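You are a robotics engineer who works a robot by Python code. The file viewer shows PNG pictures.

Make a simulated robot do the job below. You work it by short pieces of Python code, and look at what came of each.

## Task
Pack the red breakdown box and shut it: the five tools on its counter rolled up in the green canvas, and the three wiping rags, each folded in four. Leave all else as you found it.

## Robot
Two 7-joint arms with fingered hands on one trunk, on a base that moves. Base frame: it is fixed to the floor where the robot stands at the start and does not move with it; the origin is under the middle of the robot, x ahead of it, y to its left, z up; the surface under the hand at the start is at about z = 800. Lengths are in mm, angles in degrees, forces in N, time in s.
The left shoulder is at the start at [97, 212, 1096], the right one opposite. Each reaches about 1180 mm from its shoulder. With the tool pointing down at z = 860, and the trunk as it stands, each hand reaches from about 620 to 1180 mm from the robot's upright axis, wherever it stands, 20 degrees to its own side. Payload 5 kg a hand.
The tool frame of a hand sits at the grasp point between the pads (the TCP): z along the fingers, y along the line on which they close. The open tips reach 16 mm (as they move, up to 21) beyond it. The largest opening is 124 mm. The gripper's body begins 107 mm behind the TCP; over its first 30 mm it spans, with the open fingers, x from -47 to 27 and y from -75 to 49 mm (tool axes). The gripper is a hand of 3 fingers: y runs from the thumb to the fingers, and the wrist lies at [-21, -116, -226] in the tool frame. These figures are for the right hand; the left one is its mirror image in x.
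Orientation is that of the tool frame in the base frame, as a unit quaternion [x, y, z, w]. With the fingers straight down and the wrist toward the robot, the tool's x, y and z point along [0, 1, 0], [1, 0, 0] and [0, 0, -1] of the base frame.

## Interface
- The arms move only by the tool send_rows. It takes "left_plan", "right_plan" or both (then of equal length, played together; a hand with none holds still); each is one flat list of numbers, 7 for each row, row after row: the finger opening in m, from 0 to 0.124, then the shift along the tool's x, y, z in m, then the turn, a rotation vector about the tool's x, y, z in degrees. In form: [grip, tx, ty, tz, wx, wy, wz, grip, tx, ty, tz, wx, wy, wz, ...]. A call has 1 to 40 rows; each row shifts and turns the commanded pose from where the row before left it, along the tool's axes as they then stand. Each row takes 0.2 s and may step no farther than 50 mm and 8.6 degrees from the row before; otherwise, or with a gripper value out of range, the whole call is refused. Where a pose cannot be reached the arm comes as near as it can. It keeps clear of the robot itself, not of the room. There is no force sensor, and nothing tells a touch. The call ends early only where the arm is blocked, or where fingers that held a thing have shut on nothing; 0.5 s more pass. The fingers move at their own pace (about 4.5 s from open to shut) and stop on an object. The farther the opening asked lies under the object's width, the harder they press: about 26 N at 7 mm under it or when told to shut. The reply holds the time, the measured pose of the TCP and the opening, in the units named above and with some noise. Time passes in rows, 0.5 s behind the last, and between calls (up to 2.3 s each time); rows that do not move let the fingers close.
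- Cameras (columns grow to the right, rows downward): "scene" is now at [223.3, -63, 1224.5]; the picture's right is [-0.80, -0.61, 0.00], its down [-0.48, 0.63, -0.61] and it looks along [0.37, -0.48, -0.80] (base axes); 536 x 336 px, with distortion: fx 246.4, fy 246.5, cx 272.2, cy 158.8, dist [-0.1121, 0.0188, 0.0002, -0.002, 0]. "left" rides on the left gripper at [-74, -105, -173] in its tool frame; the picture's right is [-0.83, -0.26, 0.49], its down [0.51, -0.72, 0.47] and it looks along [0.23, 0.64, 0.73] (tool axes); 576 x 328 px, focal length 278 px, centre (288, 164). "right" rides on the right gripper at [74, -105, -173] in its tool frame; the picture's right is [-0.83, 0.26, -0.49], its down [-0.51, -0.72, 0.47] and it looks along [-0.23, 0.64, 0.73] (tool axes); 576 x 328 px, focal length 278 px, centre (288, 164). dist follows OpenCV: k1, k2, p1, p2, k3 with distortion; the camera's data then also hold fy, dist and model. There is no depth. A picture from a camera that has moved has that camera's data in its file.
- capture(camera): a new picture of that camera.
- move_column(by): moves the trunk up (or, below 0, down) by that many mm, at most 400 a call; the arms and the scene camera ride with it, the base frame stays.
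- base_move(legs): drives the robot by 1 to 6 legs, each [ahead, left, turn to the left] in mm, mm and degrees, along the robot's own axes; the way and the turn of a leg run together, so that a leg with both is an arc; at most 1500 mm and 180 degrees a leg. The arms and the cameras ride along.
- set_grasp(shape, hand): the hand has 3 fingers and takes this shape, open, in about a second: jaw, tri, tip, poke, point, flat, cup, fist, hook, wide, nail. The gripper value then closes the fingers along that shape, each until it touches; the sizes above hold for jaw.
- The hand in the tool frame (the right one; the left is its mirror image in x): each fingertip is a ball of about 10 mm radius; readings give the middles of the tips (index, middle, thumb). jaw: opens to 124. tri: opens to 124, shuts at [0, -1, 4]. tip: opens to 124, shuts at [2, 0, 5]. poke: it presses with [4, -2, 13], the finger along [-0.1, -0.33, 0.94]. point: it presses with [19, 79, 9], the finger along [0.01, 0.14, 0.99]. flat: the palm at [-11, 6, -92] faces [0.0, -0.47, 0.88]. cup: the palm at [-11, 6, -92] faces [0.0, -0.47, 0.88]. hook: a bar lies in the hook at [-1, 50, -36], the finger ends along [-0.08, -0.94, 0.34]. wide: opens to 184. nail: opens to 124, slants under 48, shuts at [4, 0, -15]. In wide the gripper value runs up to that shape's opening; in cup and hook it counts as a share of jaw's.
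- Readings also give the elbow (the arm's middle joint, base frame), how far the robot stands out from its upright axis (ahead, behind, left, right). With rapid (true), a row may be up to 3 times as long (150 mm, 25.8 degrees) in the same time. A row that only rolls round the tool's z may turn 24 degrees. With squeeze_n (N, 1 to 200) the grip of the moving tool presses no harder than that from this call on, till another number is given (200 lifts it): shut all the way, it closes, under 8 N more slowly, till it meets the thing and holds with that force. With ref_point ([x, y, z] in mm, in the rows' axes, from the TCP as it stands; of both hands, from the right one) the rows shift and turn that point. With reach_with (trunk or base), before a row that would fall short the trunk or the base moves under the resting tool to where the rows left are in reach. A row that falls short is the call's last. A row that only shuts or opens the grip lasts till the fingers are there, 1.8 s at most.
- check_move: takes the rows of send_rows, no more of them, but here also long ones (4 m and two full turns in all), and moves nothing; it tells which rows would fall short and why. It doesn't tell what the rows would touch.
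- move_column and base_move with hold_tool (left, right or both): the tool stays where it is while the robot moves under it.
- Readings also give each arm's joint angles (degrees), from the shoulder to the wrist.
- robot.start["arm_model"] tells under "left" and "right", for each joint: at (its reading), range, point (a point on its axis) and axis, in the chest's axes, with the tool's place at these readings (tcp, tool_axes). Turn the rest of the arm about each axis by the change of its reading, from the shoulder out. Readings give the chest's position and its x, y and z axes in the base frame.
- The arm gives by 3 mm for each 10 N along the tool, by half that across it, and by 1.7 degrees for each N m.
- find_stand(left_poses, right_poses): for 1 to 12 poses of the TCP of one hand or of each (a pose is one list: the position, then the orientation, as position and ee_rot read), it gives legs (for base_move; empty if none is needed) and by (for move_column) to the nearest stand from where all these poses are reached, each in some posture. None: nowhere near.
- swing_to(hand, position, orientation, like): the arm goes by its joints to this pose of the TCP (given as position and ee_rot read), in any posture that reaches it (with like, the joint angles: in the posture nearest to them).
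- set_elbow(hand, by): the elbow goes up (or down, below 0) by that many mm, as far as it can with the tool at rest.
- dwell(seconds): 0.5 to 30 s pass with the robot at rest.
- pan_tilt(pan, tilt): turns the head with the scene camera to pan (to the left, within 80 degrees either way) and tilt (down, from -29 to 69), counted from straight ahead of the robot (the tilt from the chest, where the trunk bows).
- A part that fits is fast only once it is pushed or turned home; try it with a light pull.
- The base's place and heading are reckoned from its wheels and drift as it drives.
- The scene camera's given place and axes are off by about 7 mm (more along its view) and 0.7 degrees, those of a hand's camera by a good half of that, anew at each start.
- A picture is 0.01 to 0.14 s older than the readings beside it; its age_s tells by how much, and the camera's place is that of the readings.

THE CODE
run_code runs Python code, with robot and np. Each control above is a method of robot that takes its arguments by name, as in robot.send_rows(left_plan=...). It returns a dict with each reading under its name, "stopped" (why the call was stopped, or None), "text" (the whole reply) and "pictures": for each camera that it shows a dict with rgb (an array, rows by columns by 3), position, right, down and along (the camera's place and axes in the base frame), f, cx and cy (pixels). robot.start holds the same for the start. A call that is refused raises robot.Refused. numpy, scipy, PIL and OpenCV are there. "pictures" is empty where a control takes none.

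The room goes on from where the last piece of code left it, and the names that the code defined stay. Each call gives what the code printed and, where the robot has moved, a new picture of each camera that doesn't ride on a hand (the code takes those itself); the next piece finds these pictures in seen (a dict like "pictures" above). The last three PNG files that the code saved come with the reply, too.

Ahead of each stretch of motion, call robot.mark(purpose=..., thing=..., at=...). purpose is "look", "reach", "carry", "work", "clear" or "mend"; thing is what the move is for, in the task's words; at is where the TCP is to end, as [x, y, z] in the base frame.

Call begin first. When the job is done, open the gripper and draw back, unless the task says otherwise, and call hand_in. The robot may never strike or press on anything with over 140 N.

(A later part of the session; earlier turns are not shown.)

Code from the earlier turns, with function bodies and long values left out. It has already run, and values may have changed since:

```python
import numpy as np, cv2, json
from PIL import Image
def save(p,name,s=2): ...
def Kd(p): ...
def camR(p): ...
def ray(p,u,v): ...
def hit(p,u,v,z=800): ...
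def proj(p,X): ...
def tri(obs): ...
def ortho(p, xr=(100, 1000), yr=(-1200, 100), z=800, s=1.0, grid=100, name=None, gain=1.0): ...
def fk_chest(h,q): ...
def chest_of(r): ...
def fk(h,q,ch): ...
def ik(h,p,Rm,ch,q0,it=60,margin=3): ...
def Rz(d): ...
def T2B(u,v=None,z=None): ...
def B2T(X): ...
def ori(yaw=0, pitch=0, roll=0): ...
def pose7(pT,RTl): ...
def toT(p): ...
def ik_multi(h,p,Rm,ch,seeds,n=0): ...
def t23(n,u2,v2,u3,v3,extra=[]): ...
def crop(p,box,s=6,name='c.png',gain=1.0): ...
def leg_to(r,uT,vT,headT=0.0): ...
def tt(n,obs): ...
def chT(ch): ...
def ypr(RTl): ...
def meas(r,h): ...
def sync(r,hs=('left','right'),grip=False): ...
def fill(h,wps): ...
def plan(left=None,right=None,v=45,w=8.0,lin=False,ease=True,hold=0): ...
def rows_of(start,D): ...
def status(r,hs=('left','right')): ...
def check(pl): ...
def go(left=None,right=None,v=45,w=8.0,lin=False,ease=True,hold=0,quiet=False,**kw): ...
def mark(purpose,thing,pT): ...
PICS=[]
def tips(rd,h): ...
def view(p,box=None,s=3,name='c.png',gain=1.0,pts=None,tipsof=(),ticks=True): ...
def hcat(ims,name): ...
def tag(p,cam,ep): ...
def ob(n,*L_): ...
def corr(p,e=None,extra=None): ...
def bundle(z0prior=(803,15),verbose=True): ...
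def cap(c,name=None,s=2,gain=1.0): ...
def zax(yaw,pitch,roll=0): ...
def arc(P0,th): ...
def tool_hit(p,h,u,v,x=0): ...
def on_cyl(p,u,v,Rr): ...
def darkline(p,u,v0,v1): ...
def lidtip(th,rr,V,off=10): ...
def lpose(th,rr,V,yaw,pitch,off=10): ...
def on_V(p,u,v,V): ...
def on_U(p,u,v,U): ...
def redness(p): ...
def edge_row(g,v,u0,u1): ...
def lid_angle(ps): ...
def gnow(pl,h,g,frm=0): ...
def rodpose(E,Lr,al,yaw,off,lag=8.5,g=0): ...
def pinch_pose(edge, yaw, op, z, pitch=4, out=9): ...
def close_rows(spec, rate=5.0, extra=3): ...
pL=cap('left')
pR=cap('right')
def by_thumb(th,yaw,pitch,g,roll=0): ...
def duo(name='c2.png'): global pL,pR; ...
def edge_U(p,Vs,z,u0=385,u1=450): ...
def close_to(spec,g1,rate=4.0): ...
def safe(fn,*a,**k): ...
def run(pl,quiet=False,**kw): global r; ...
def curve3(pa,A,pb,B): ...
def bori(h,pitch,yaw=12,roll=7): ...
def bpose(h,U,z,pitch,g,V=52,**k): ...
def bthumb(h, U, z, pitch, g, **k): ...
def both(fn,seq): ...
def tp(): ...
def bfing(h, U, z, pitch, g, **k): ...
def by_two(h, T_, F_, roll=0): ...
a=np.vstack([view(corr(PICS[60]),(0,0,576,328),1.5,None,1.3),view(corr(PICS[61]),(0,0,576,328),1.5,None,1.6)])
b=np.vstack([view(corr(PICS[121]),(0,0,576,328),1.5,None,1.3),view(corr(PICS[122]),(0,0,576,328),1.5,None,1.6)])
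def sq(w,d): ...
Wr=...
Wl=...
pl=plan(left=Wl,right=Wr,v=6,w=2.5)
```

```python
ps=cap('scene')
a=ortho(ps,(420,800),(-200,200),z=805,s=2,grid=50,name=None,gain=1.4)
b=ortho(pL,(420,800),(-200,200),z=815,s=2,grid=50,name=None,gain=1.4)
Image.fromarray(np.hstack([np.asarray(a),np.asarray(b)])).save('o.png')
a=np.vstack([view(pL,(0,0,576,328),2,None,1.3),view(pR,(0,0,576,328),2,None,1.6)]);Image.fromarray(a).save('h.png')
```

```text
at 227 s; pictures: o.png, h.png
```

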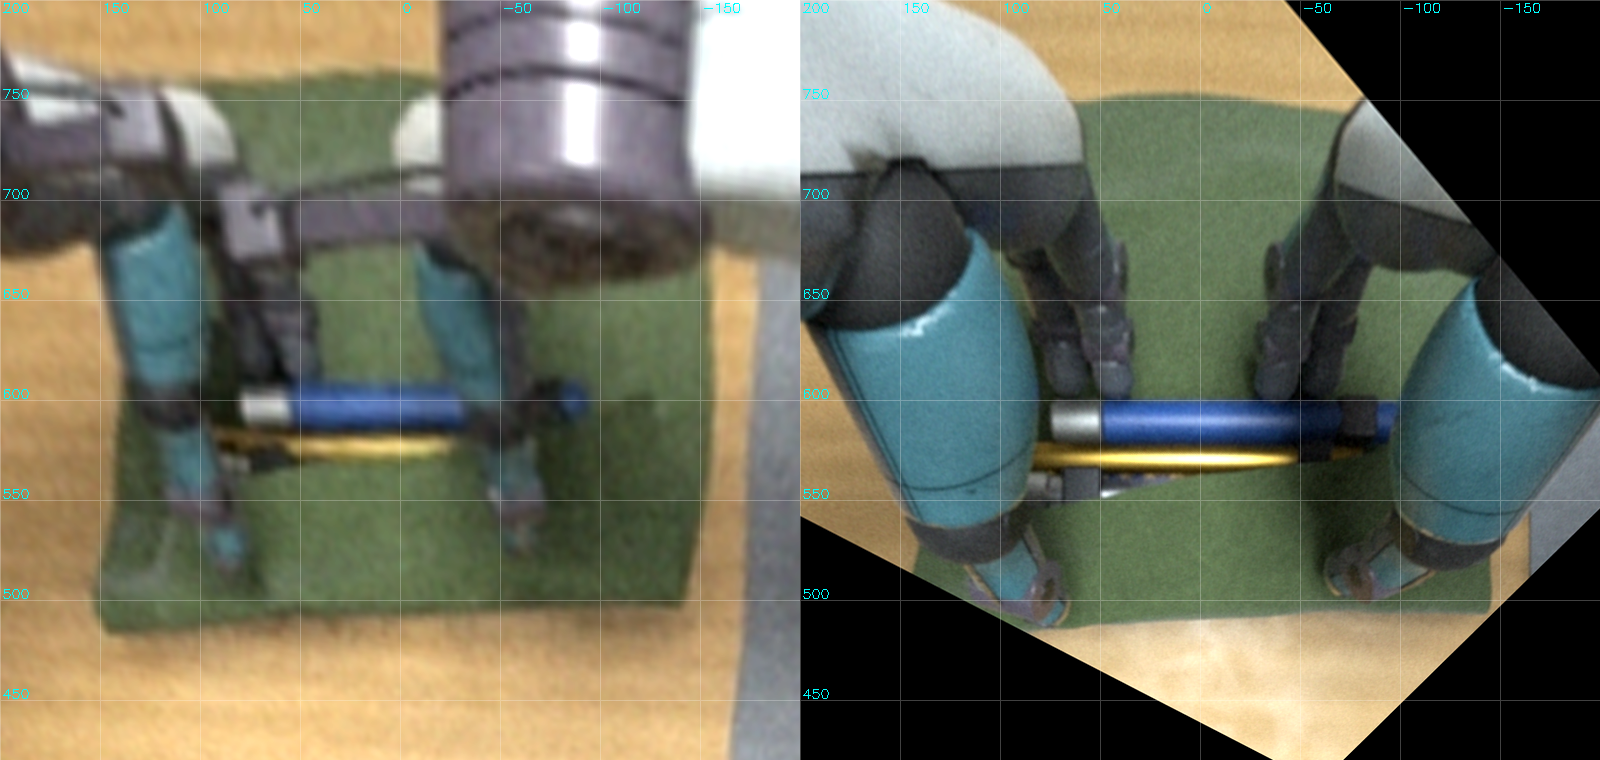

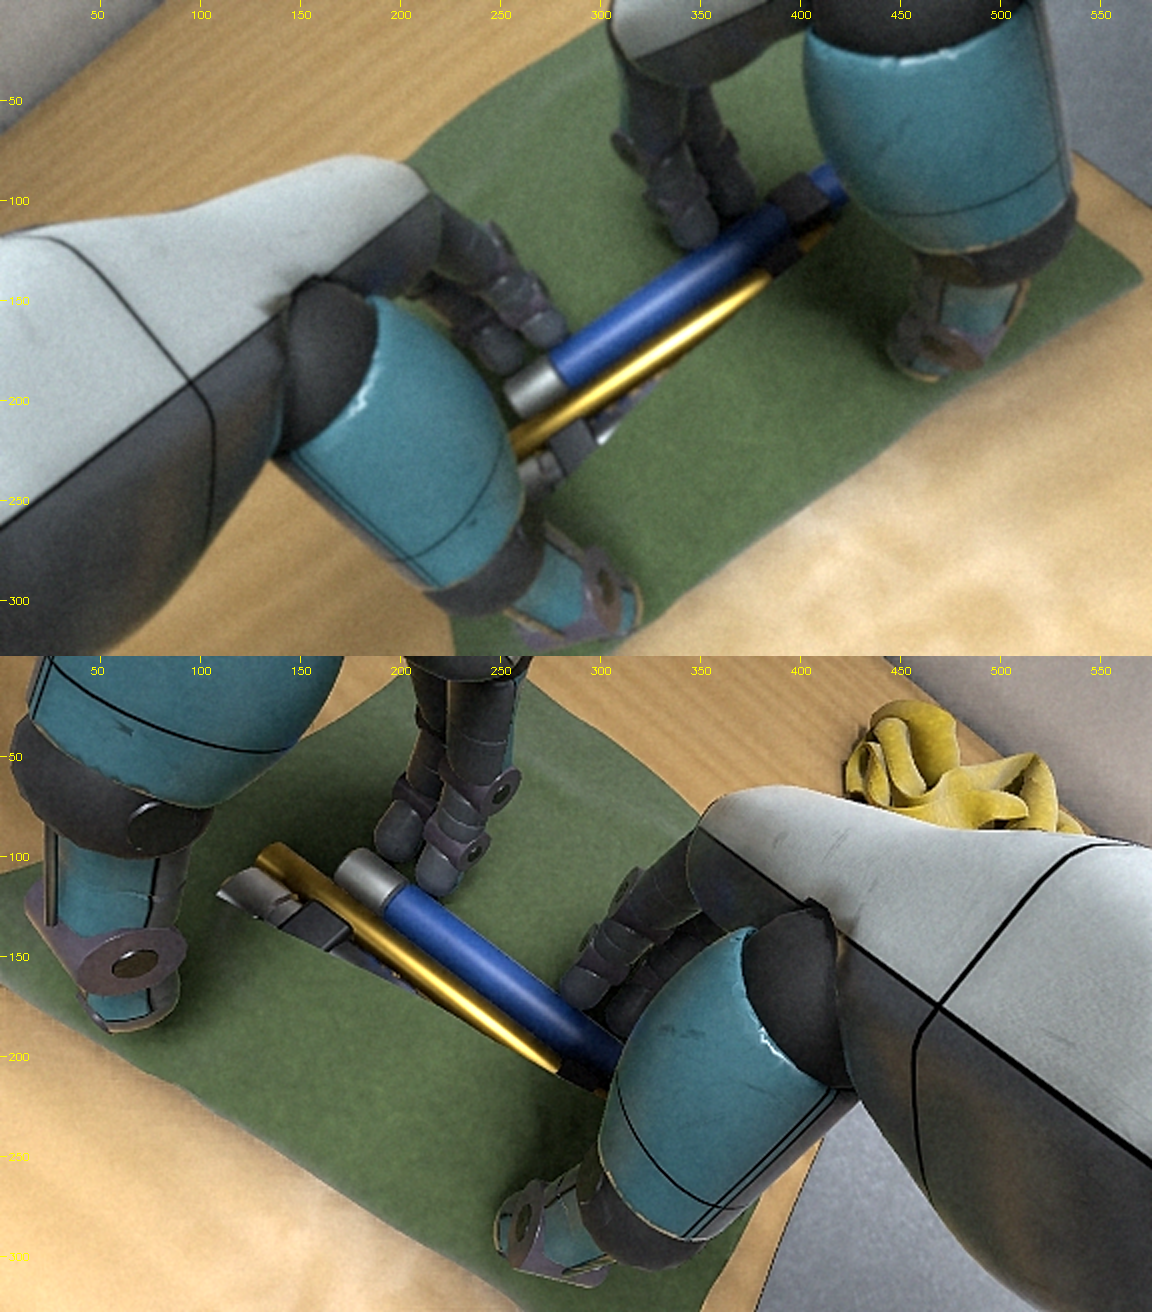

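```python
Wl=[[560,60,868,-10,-8,-6,85],by_thumb((524,118,850),-25,14,55),by_thumb((522,125,824),-28,18,48)]
Wr=[[562,-54,862,11,-6,6,72],by_thumb((568,-122,848),14,14,55),by_thumb((572,-133,820),15,20,48)]
pl=plan(left=Wl,right=Wr,v=25,w=7)
Wl2=[by_thumb((522,125,814.5),-28,18,48),by_thumb((432,126,814.5),-35,16,48)]
Wr2=[by_thumb((572,-133,809.5),15,20,48),by_thumb((432,-125,809.5),22,18,48)]
check(plan(left=Wl+Wl2,right=Wr+Wr2,v=25,w=7))
```

```text
check(14 rows): every row is in reach
left fingertips at the last pose, as now bent (base frame): [[489.0, -117.0, 839.0], [510.0, -103.0, 839.0], [435.0, -19.0, 808.0]]
right fingertips at the last pose, as now bent (base frame): [[435.0, -265.0, 833.0], [435.0, -288.0, 834.0], [341.0, -274.0, 804.0]]
at 227 s; pictures: scene
```

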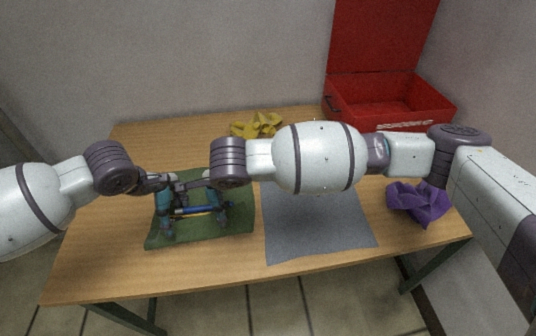

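```python
Wl=[[560,60,868,-10,-8,-6,85],by_thumb((524,118,850),-25,16,60),by_thumb((522,125,826),-28,22,56)]
Wr=[[562,-54,862,11,-6,6,72],by_thumb((568,-122,848),14,16,60),by_thumb((572,-133,822),15,22,56)]
mark('mend','green canvas',Wr[-1][:3])
safe(go,left=Wl,right=Wr,v=25,w=7)
tp()
pL=cap('left');pR=cap('right')
a=np.vstack([view(pL,(0,0,576,328),2,None,1.3),view(pR,(0,0,576,328),2,None,1.6)]);Image.fromarray(a).save('h.png')
```

```text
left at [551.5, 110.1, 845.0, -27.9, 22.1, 0.3, 56.1] err [0.0, 0.8, 1.4, 0.1, 0.1, 0.3] q [68, 74, -74, 127, 10, -27, 61] elb [108.0, 532.0, 1146.0]
right at [604.7, -124.9, 840.9, 15.0, 22.2, -0.3, 56.8] err [0.5, -0.5, 1.3, 0.0, 0.2, -0.3] q [87, 43, -95, 125, -1, -72, 87] elb [375.0, -629.0, 1080.0]
[[579.0, 86.0, 854.0], [591.0, 107.0, 855.0], [520.0, 127.0, 827.0]] [[638.0, -107.0, 851.0], [645.0, -129.0, 850.0], [573.0, -134.0, 823.0]] 56.1 56.8
at 229 s; pictures: scene, h.png
```

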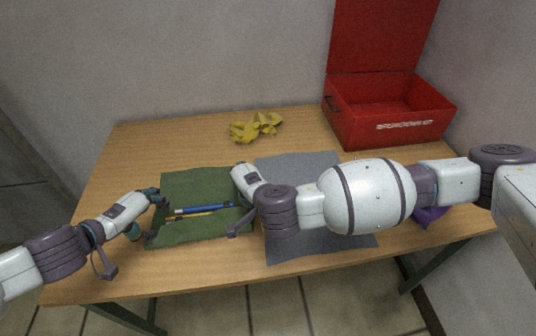

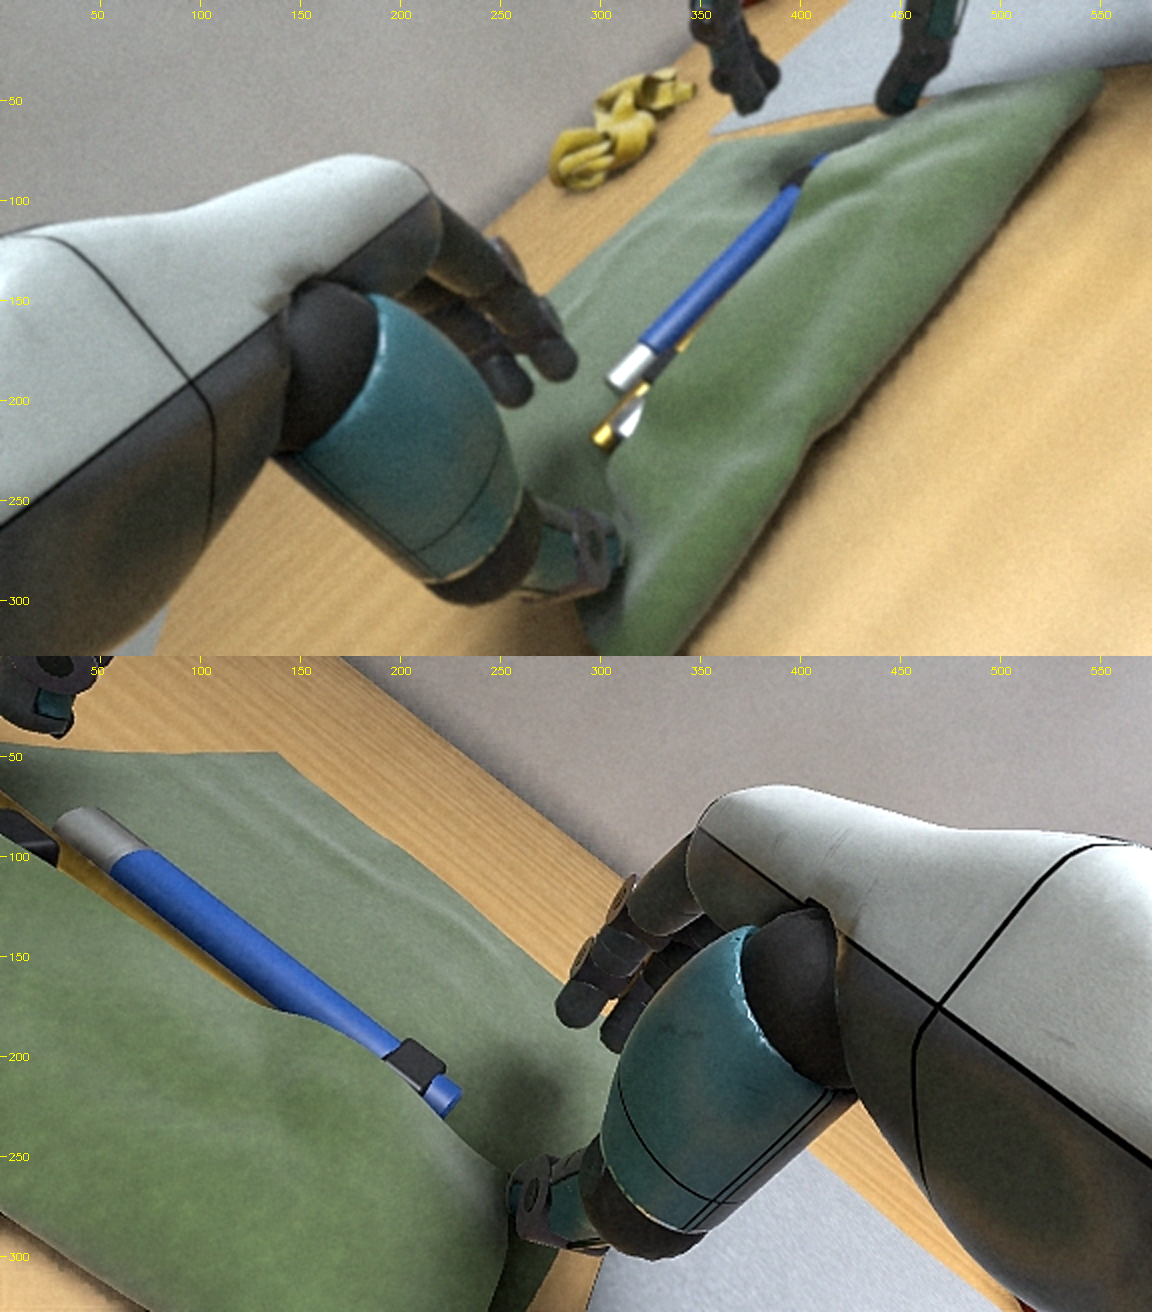

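```python
for z in (803,812,820):
    print(z,'R front',[hit(pR,u,v,z)[:2].round(0).tolist() for u,v in [(222,231),(240,249),(254,259)]],'side',[hit(pR,u,v,z)[:2].round(0).tolist() for u,v in [(253,280),(245,326)]],'bottom side',[hit(pR,u,v,z)[:2].round(0).tolist() for u,v in [(278,298),(264,326)]])
    print(z,'L',[hit(pL,u,v,z)[:2].round(0).tolist() for u,v in [(317,213),(304,230),(305,245),(310,258)]],[hit(pL,u,v,z)[:2].round(0).tolist() for u,v in [(287,300),(298,326)]])
a=np.hstack([view(pL,(240,170,380,328),5,None,1.8),view(pR,(180,170,320,328),5,None,2.2)]);Image.fromarray(a).save('h.png')
```

```text
803 R front [[590.0, -94.0], [587.0, -113.0], [588.0, -126.0]] side [[572.0, -132.0], [541.0, -141.0]] bottom side [[573.0, -154.0], [549.0, -152.0]]
803 L [[578.0, 78.0], [575.0, 97.0], [560.0, 107.0], [545.0, 111.0]] [[533.0, 145.0], [511.0, 148.0]]
812 R front [[581.0, -94.0], [578.0, -112.0], [579.0, -124.0]] side [[564.0, -130.0], [535.0, -139.0]] bottom side [[565.0, -151.0], [542.0, -149.0]]
812 L [[567.0, 80.0], [563.0, 98.0], [550.0, 107.0], [536.0, 112.0]] [[524.0, 143.0], [503.0, 147.0]]
820 R front [[573.0, -94.0], [570.0, -111.0], [571.0, -123.0]] side [[557.0, -129.0], [529.0, -137.0]] bottom side [[558.0, -148.0], [536.0, -146.0]]
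820 L [[556.0, 82.0], [553.0, 99.0], [540.0, 108.0], [527.0, 112.0]] [[516.0, 142.0], [496.0, 145.0]]
at 229 s; pictures: h.png
```

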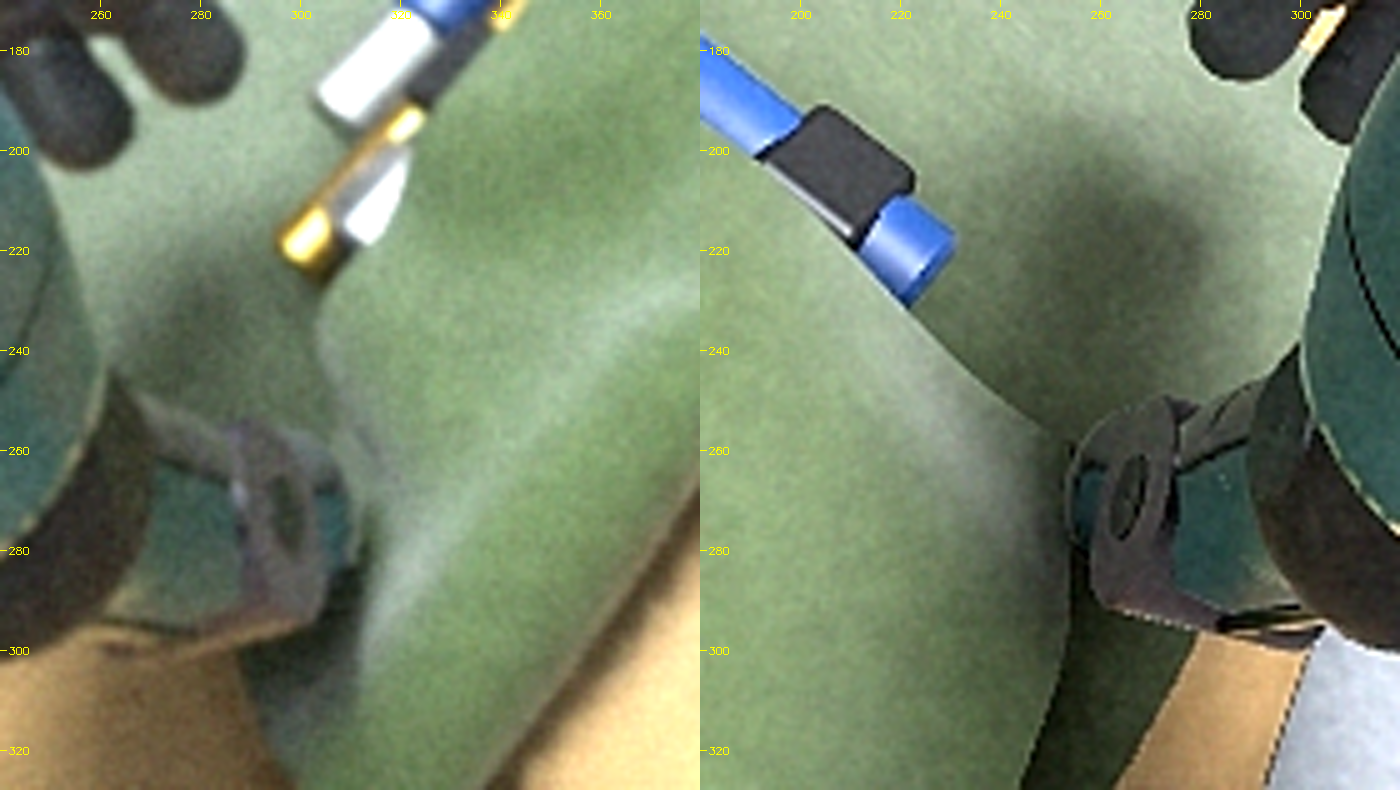

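```python
Wl=[by_thumb((519,126,820),-28,22,56),by_thumb((517,126,814),-28,22,56),by_thumb((490,126,814),-30,22,56),by_thumb((470,125,814),-32,21,56)]
Wr=[by_thumb((569,-121,818),15,22,56),by_thumb((566,-121,808.5),15,22,56),by_thumb((530,-128,808.5),17,22,56),by_thumb((490,-129,808.5),19,21,56)]
mark('mend','green canvas',Wr[-1][:3])
safe(go,left=Wl,right=Wr,v=[10,6,16,20],w=5,lin=True)
tp()
pL=cap('left');pR=cap('right')
a=np.hstack([view(pL,(150,0,576,328),2,None,1.3),view(pR,(0,0,426,328),2,None,1.6)]);Image.fromarray(a).save('h.png')
```

```text
left at [499.0, 108.2, 833.9, -31.9, 21.0, 0.4, 56.1] err [0.4, 1.1, 2.9, 0.1, 0.0, 0.4] q [64, 78, -74, 130, 7, -24, 61] elb [82.0, 541.0, 1162.0]
right at [522.0, -118.2, 827.0, 18.7, 21.5, -0.2, 55.4] err [0.2, -0.1, 1.5, -0.3, 0.5, -0.2] q [83, 44, -98, 132, -7, -75, 88] elb [358.0, -637.0, 1062.0]
[[525.0, 82.0, 842.0], [539.0, 102.0, 843.0], [469.0, 127.0, 818.0]] [[554.0, -99.0, 837.0], [562.0, -119.0, 836.0], [492.0, -129.0, 812.0]] 56.1 55.4
at 232 s; pictures: scene, h.png
```

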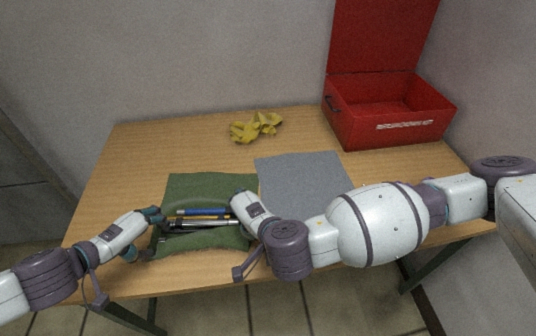

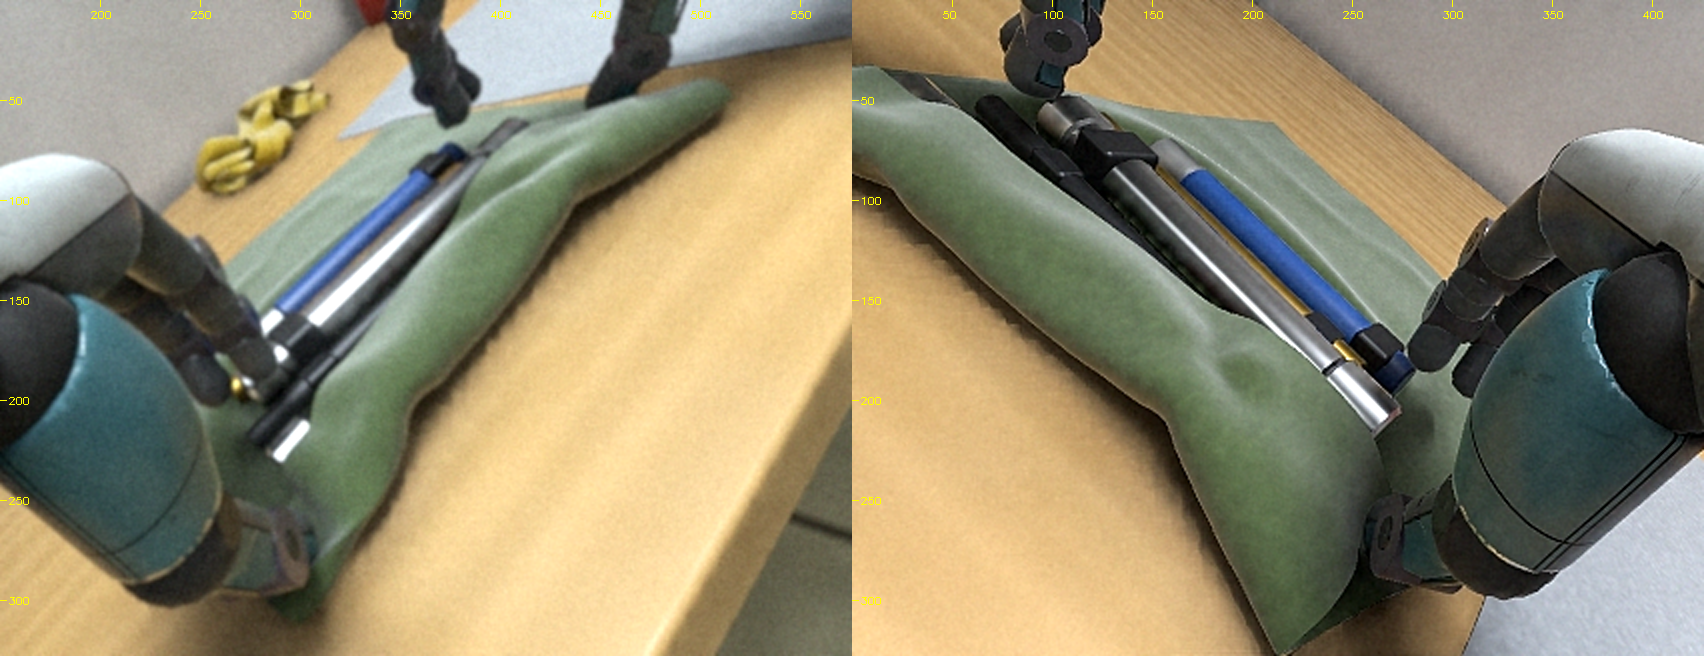

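```python
Wl=[by_thumb((424,133,815),-37,19,56)]
Wr=[by_thumb((420,-136,809),22,19,56)]
pl=plan(left=Wl,right=Wr,v=18,w=5,lin=True)
c=check(pl)
if 'every row' in c['text']:
    safe(run,pl)
tp()
pL=cap('left');pR=cap('right')
a=np.hstack([view(pL,(150,0,576,328),2,None,1.3),view(pR,(0,0,426,328),2,None,1.6)]);Image.fromarray(a).save('h.png')
```

```text
check(5 rows): every row is in reach
left fingertips at the last pose, as now bent (base frame): [[474.0, -94.0, 839.0], [494.0, -83.0, 839.0], [443.0, -29.0, 816.0]]
right fingertips at the last pose, as now bent (base frame): [[413.0, -271.0, 834.0], [414.0, -294.0, 833.0], [342.0, -280.0, 810.0]]
left at [451.7, 112.0, 834.0, -36.9, 19.0, 0.2, 57.8] err [0.3, -0.4, 3.2, 0.1, -0.0, 0.2] q [64, 82, -77, 134, 10, -20, 55] elb [57.0, 548.0, 1190.0]
right at [453.1, -123.0, 826.8, 21.8, 19.4, -0.1, 57.4] err [1.4, 0.2, 2.0, -0.2, 0.4, -0.1] q [81, 46, -101, 139, -9, -78, 86] elb [341.0, -649.0, 1052.0]
[[476.0, 83.0, 841.0], [491.0, 102.0, 842.0], [422.0, 134.0, 817.0]] [[484.0, -102.0, 836.0], [494.0, -122.0, 834.0], [421.0, -135.0, 810.0]] 57.8 57.4
at 233 s; pictures: scene, h.png
```

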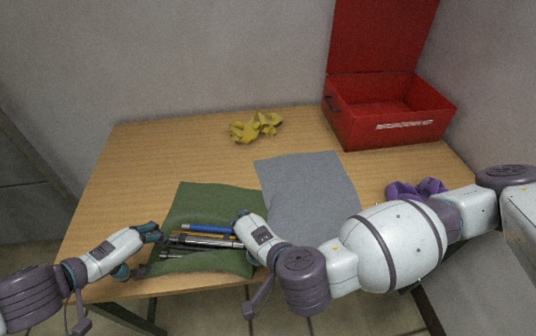

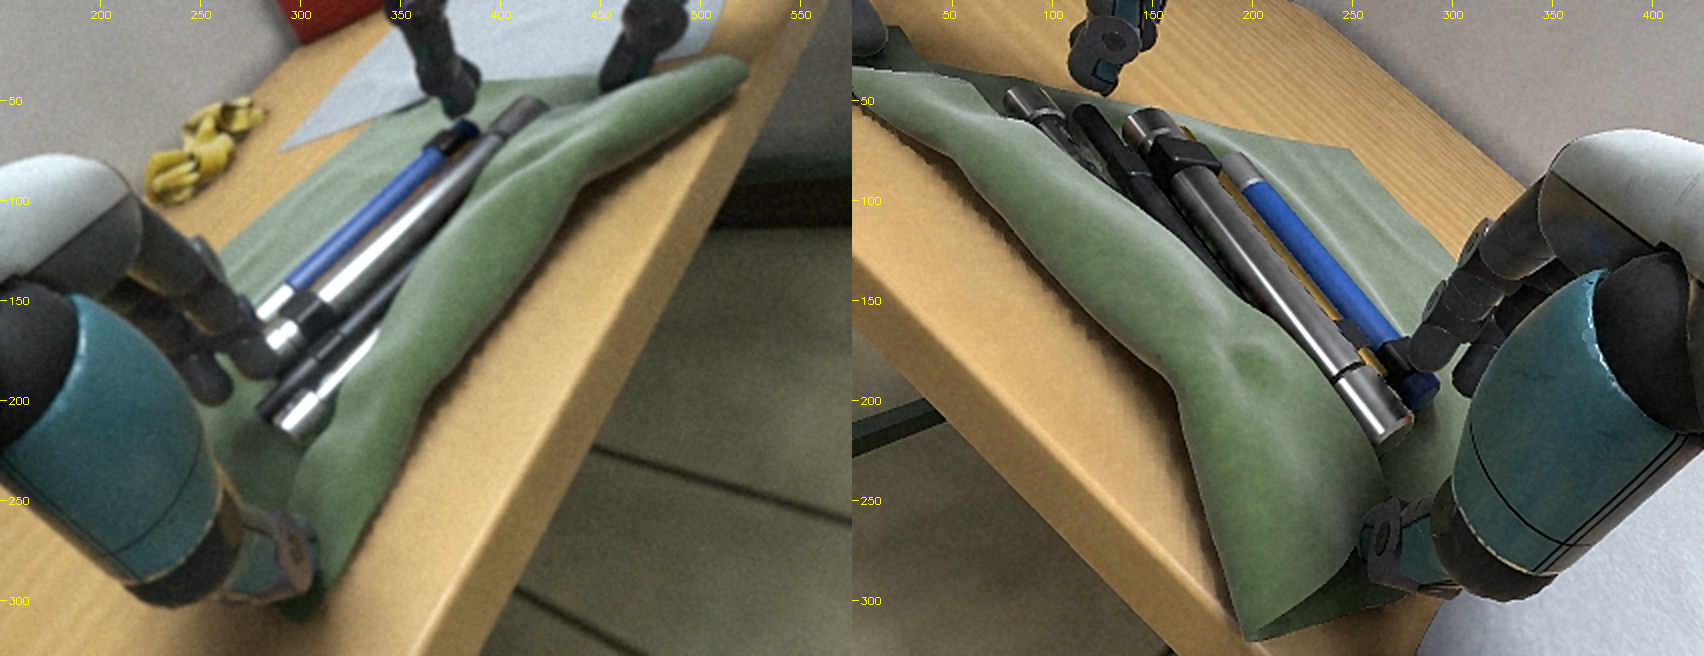

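```python
ps=cap('scene')
ortho(ps,(330,830),(-520,240),z=802,s=2,grid=50,name='o.png',gain=1.4)
```

```text
at 233 s; pictures: o.png
```

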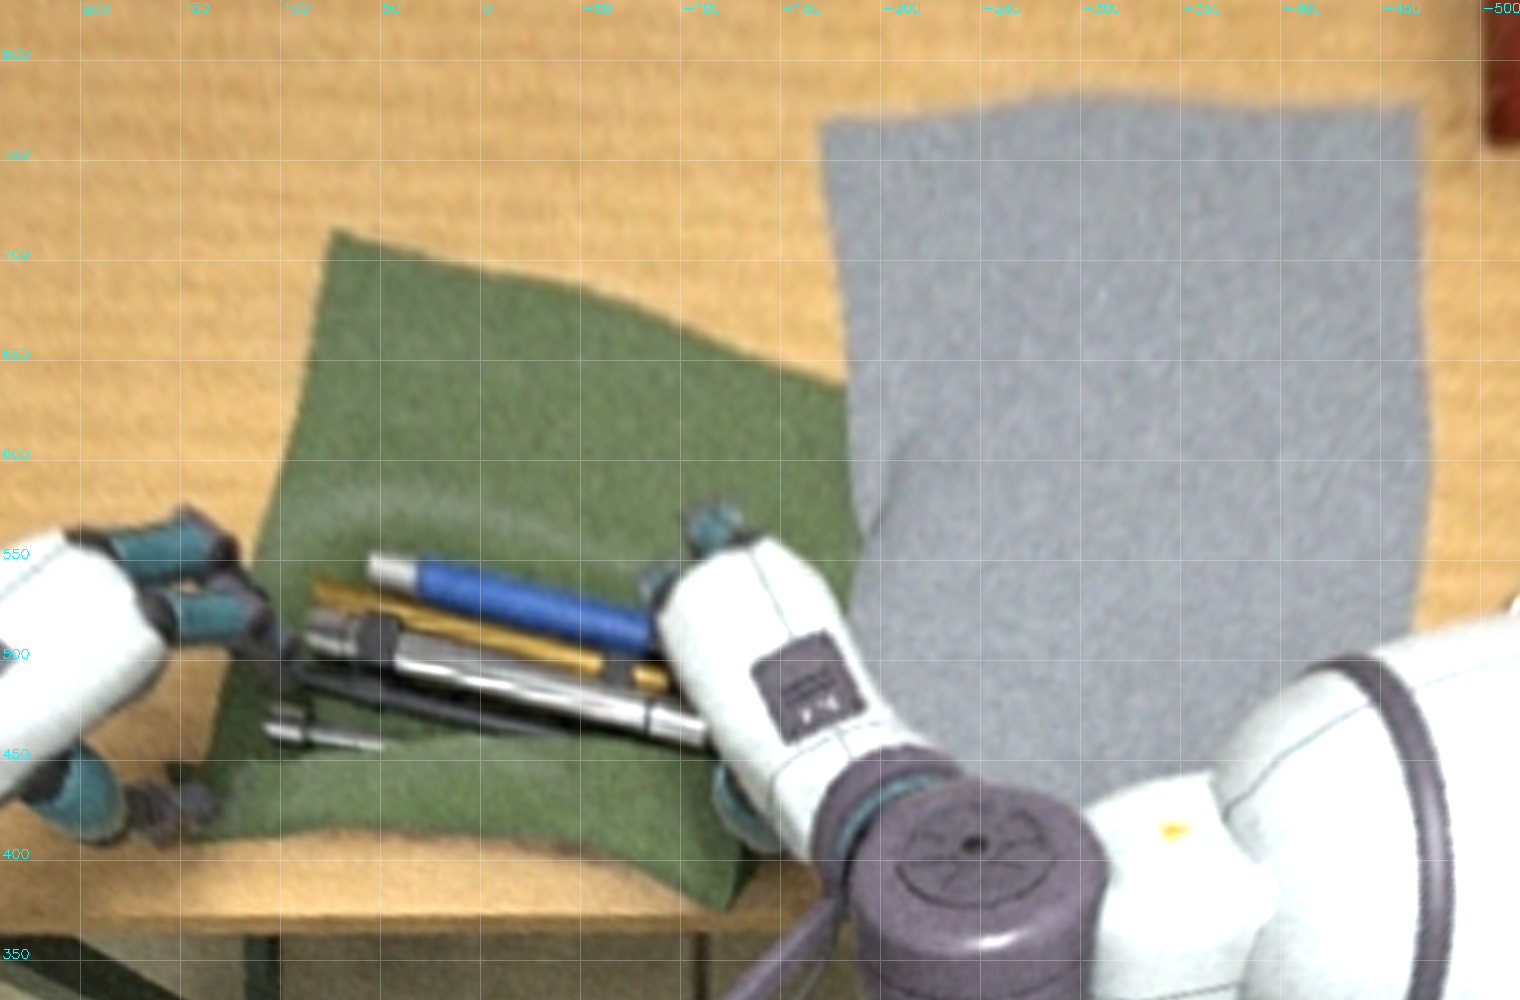

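```python
Wl=[by_thumb((424,133,842),-37,19,56),by_thumb((560,100,862),-28,19,56),by_thumb((688,60,836),-22,20,56),by_thumb((690,58,820),-22,20,56)]
Wr=[by_thumb((422,-135,838),22,19,56),by_thumb((525,-145,858),16,19,56),by_thumb((622,-150,832),8,20,56),by_thumb((624,-150,817),8,20,56)]
mark('mend','green canvas',Wr[-1][:3])
safe(go,left=Wl,right=Wr,v=[20,40,40,15],w=7)
tp()
pL=cap('left');pR=cap('right');ps=cap('scene')
a=np.hstack([view(pL,(150,0,576,328),1.5,None,1.3),view(pR,(0,0,426,328),1.5,None,1.6)]);Image.fromarray(a).save('h.png')
ortho(ps,(330,830),(-300,240),z=802,s=1.5,grid=50,name='o.png',gain=1.4)
```

```text
left at [721.9, 45.5, 837.7, -21.9, 20.0, 0.1, 55.4] err [0.4, 0.2, 1.3, 0.1, 0.0, 0.1] q [79, 53, -75, 107, 23, -37, 52] elb [253.0, 449.0, 1081.0]
right at [658.2, -145.9, 835.3, 8.1, 20.0, -0.3, 57.4] err [0.6, -0.6, 1.9, 0.1, 0.0, -0.3] q [88, 41, -92, 118, 4, -72, 88] elb [385.0, -619.0, 1085.0]
[[752.0, 24.0, 846.0], [762.0, 46.0, 846.0], [689.0, 59.0, 821.0]] [[693.0, -133.0, 845.0], [698.0, -155.0, 843.0], [624.0, -151.0, 819.0]] 55.4 57.4
at 236 s; pictures: scene, h.png, o.png
```

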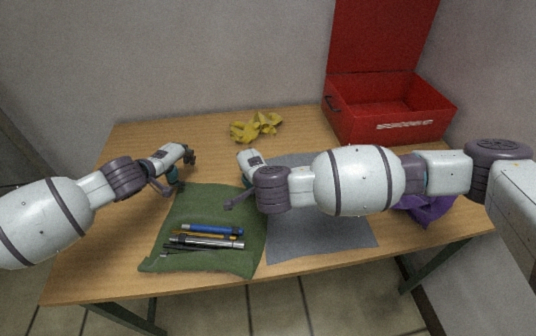

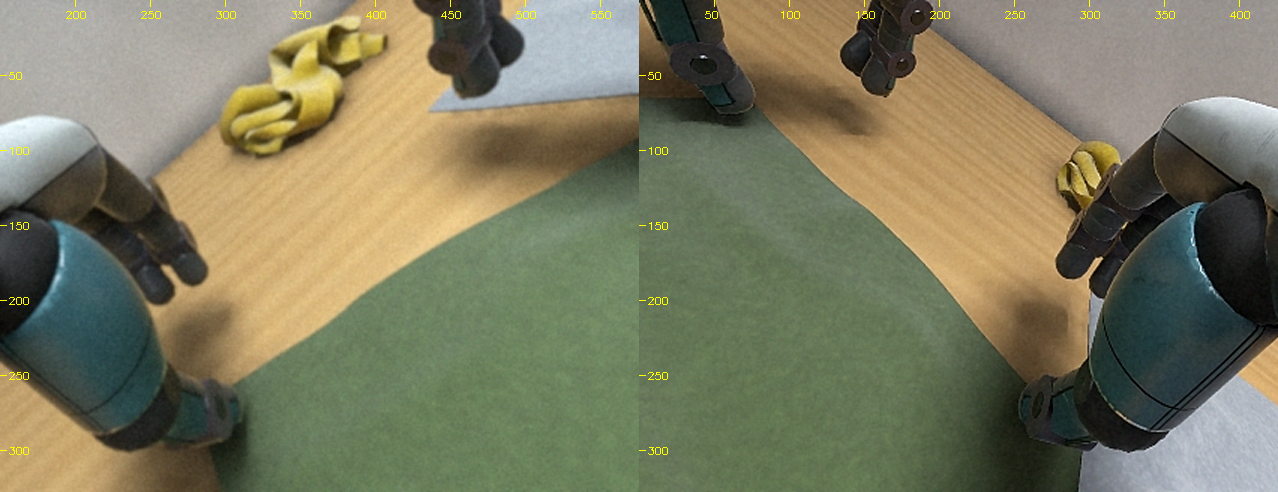

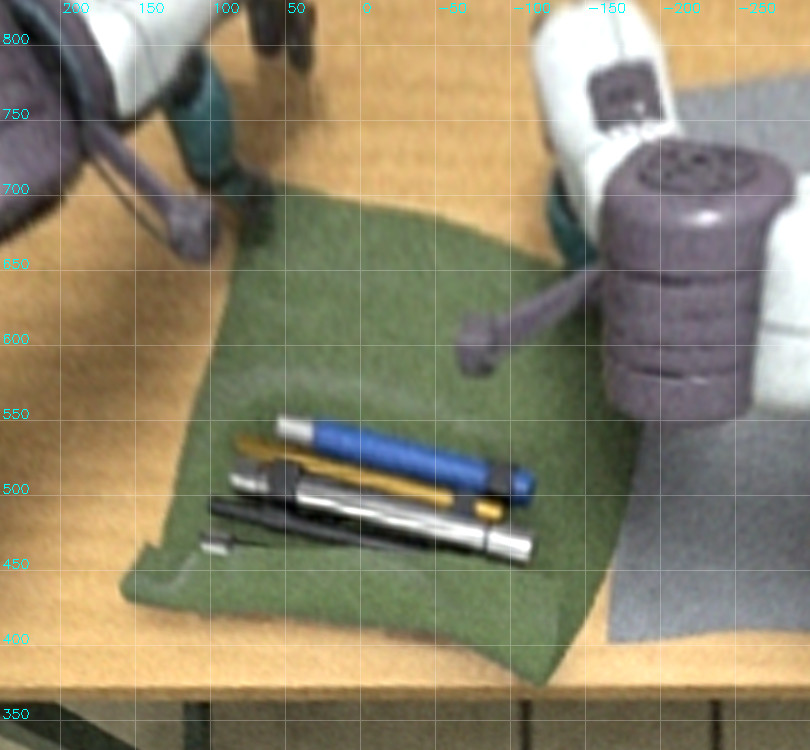

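```python
Wl=[by_thumb((690,58,810.5),-22,20,56),by_thumb((722,112,810),-19,20,56),by_thumb((770,147,809.5),-16,20,56),by_thumb((820,154,809),-14,20,56)]
Wr=[by_thumb((624,-150,807),8,20,56),by_thumb((680,-105,807),10,20,56),by_thumb((752,-74,806.5),12,20,56),by_thumb((812,-68,806),12,20,56)]
mark('mend','green canvas',Wr[-1][:3])
safe(go,left=Wl,right=Wr,v=[7,22,25,22],w=7)
tp()
ps=cap('scene')
ortho(ps,(380,900),(-300,300),z=802,s=1.5,grid=50,name='o.png',gain=1.4)
```

```text
left at [851.1, 144.6, 831.7, -13.9, 19.4, 0.1, 55.1] err [-1.8, -1.1, 6.3, 0.1, -0.6, 0.1] q [87, 48, -78, 85, 36, -29, 44] elb [302.0, 423.0, 1102.0]
right at [844.7, -61.5, 827.1, 11.9, 20.1, -0.3, 57.4] err [-0.5, -0.5, 4.7, -0.1, 0.1, -0.3] q [94, 25, -91, 86, 14, -54, 79] elb [456.0, -496.0, 1096.0]
[[884.0, 127.0, 839.0], [891.0, 151.0, 840.0], [817.0, 155.0, 815.0]] [[879.0, -46.0, 837.0], [885.0, -68.0, 835.0], [809.0, -67.0, 810.0]] 55.1 57.4
at 239 s; pictures: scene, o.png
```

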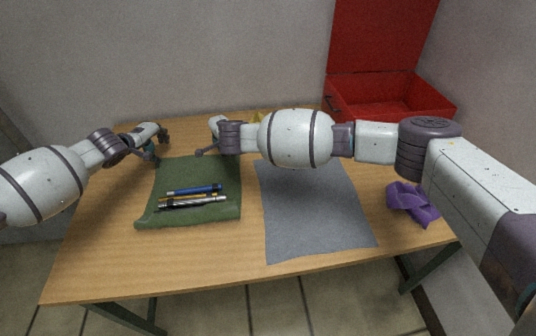

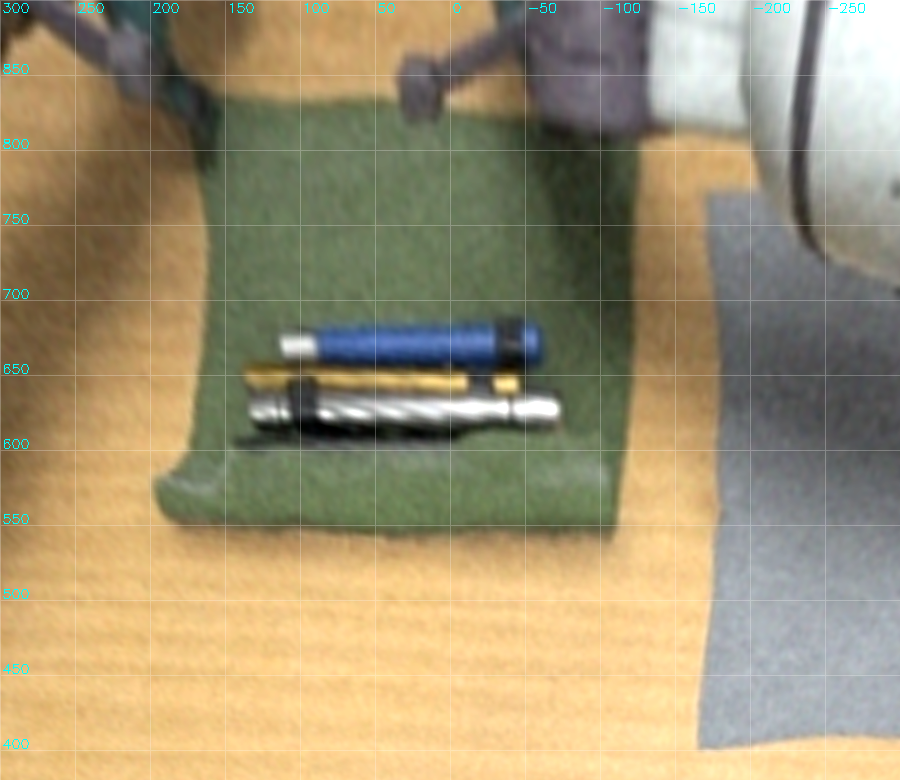

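```python
def by_fing(h,F_,yaw,pitch,g,roll=0):
    s=1 if h=='right' else -1
    return [*(np.array(F_,float)-ori(yaw,pitch,roll)@np.array([-3.5*s,(g/2+9.5),4.8])),yaw,pitch,roll,g]
Wl=[by_thumb((818,156,838),-14,18,58),[740,190,885,-18,6,0,64],[600,200,880,-24,2,0,68]]
Wr=[by_thumb((808,-66,836),12,18,58),[720,-20,880,6,4,0,68],by_fing('right',(612,18,852),2,-5,76)]
pl=plan(left=Wl,right=Wr,v=[20,42,36],w=7)
mark('reach','red tool',Wr[-1][:3])
safe(run,pl)
tp()
pL=cap('left');pR=cap('right');ps=cap('scene')
a=np.hstack([view(pL,(150,0,576,328),2,None,1.3),view(pR,(0,0,426,328),2,None,1.6)]);Image.fromarray(a).save('h.png')
a=ortho(pR,(480,720),(-140,200),z=815,s=2.5,grid=50,name=None,gain=1.6);b=ortho(pL,(480,720),(-140,200),z=815,s=2.5,grid=50,name=None,gain=1.3)
Image.fromarray(np.hstack([np.asarray(b),np.asarray(a)])).save('o.png')
```

```text
left at [600.1, 200.5, 881.8, -24.2, 2.4, 0.0, 67.0] err [0.1, 0.5, 1.8, -0.2, 0.4, 0.0] q [94, 73, -86, 117, 60, -41, 27] elb [150.0, 531.0, 1202.0]
right at [565.1, 19.6, 861.6, 2.0, -4.6, -0.1, 74.6] err [0.1, -0.3, 0.7, -0.0, 0.4, -0.1] q [95, 19, -90, 111, 37, -92, 92] elb [473.0, -448.0, 1102.0]
[[636.0, 176.0, 878.0], [645.0, 197.0, 878.0], [560.0, 218.0, 876.0]] [[611.0, 29.0, 854.0], [613.0, 6.0, 854.0], [515.0, 18.0, 862.0]] 67.0 74.6
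at 242 s; pictures: scene, h.png, o.png
```

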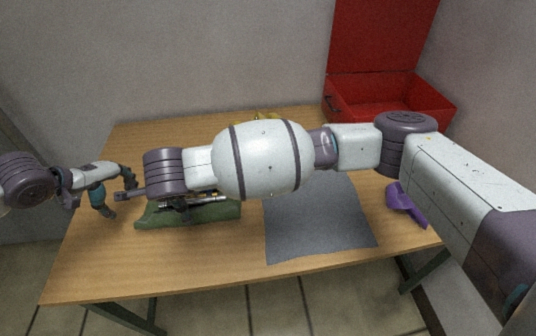

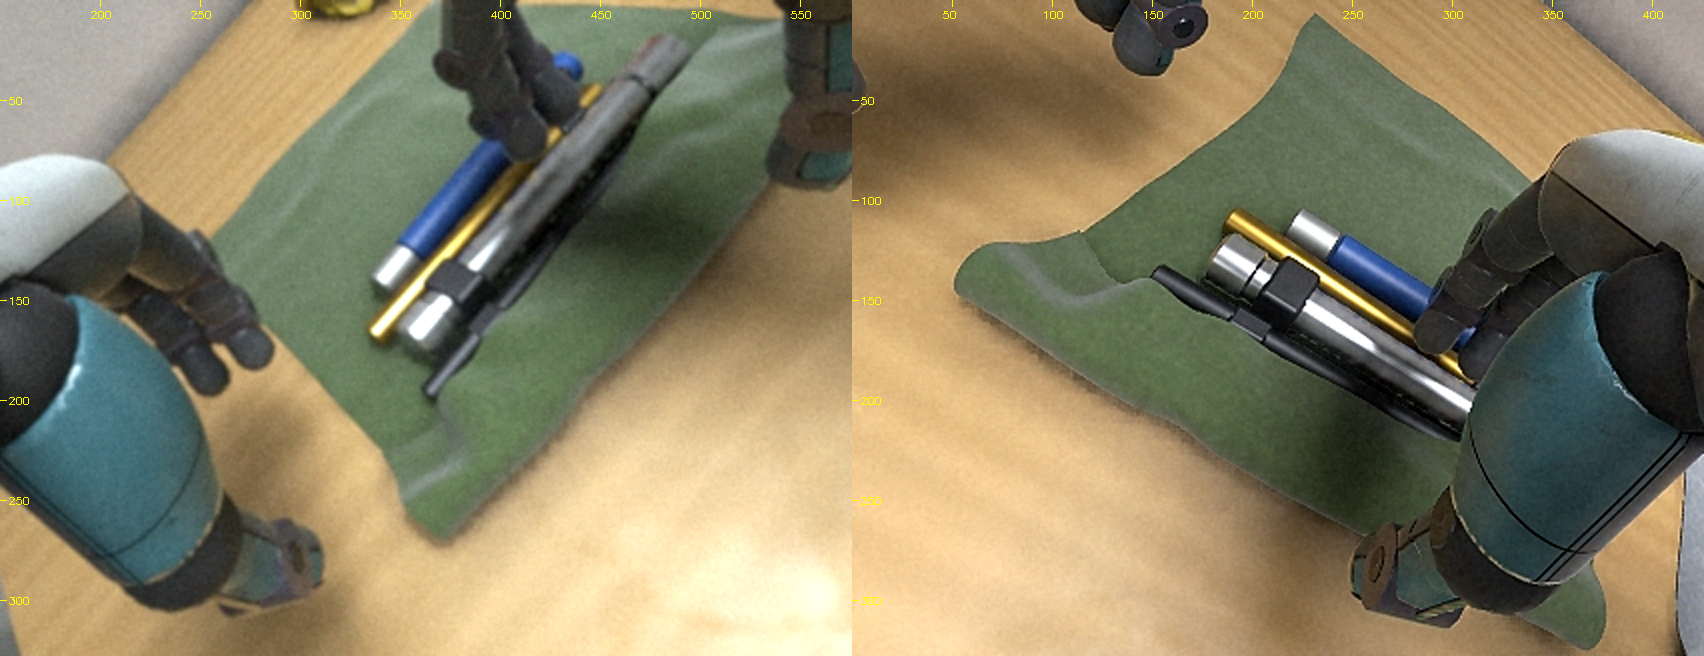

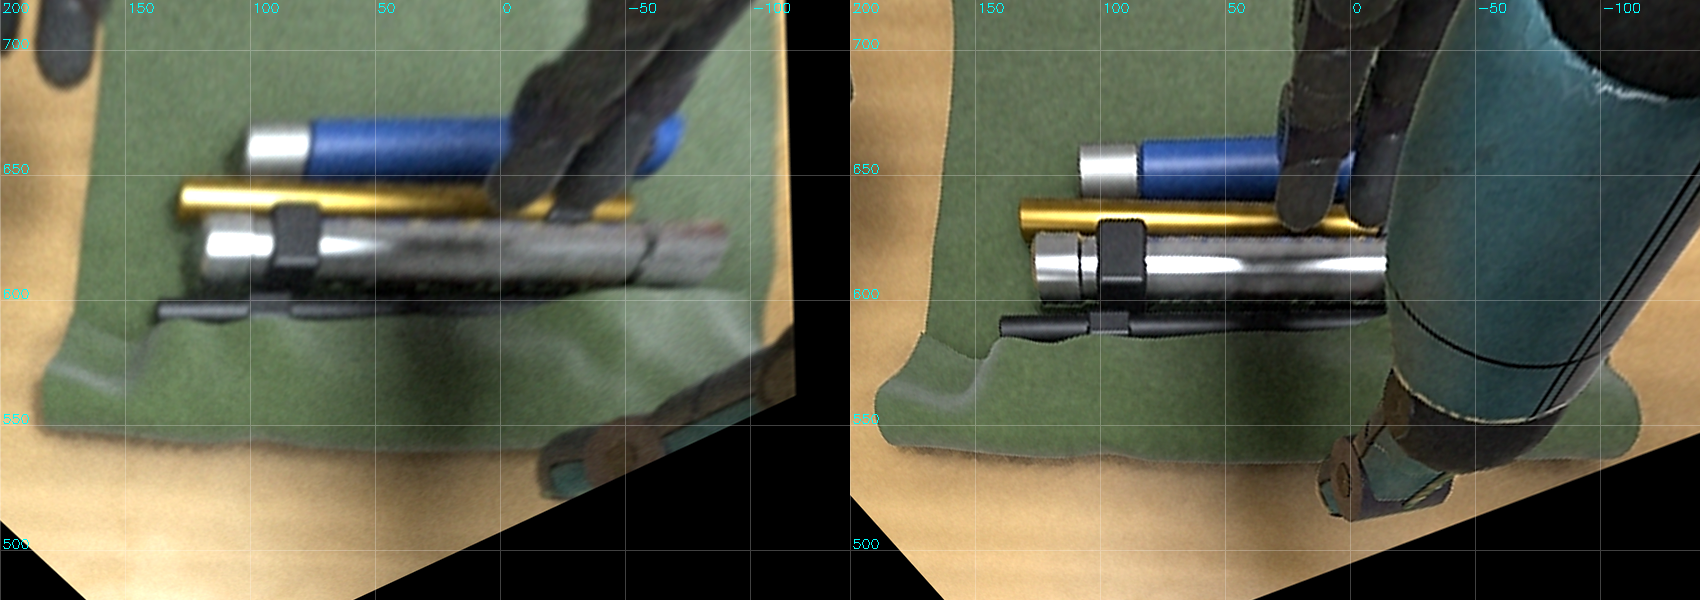

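```python
for n,(a,b) in dict(silver=((359,167.5),(183,128)),gold=((338.5,167.5),(190,108.5)),blue=((342.5,142),(222,110)),black=((365,196),(152.5,136))).items():
    print(n,tri([(pL,*a),(pR,*b)]))
print(pL['position'],pR['position'])
a=np.hstack([view(pL,(320,100,440,220),6,None,1.4),view(pR,(130,80,250,200),6,None,1.8)]);Image.fromarray(a).save('h.png')
```

```text
silver (array([602.40147641, 121.17001666, 835.79582873]), [3.4, 3.4])
gold (array([629.35657603, 128.92462193, 824.33789568]), [2.2, 2.2])
blue (array([643.58096118, 105.53174611, 829.13621736]), [1.6, 1.6])
black (array([587.6486914 , 137.23173572, 823.28188706]), [2.6, 2.6])
[ 467.73709582  175.4508894  1046.78882569] [ 473.31626759   84.97490817 1038.18287398]
at 242 s; pictures: h.png
```

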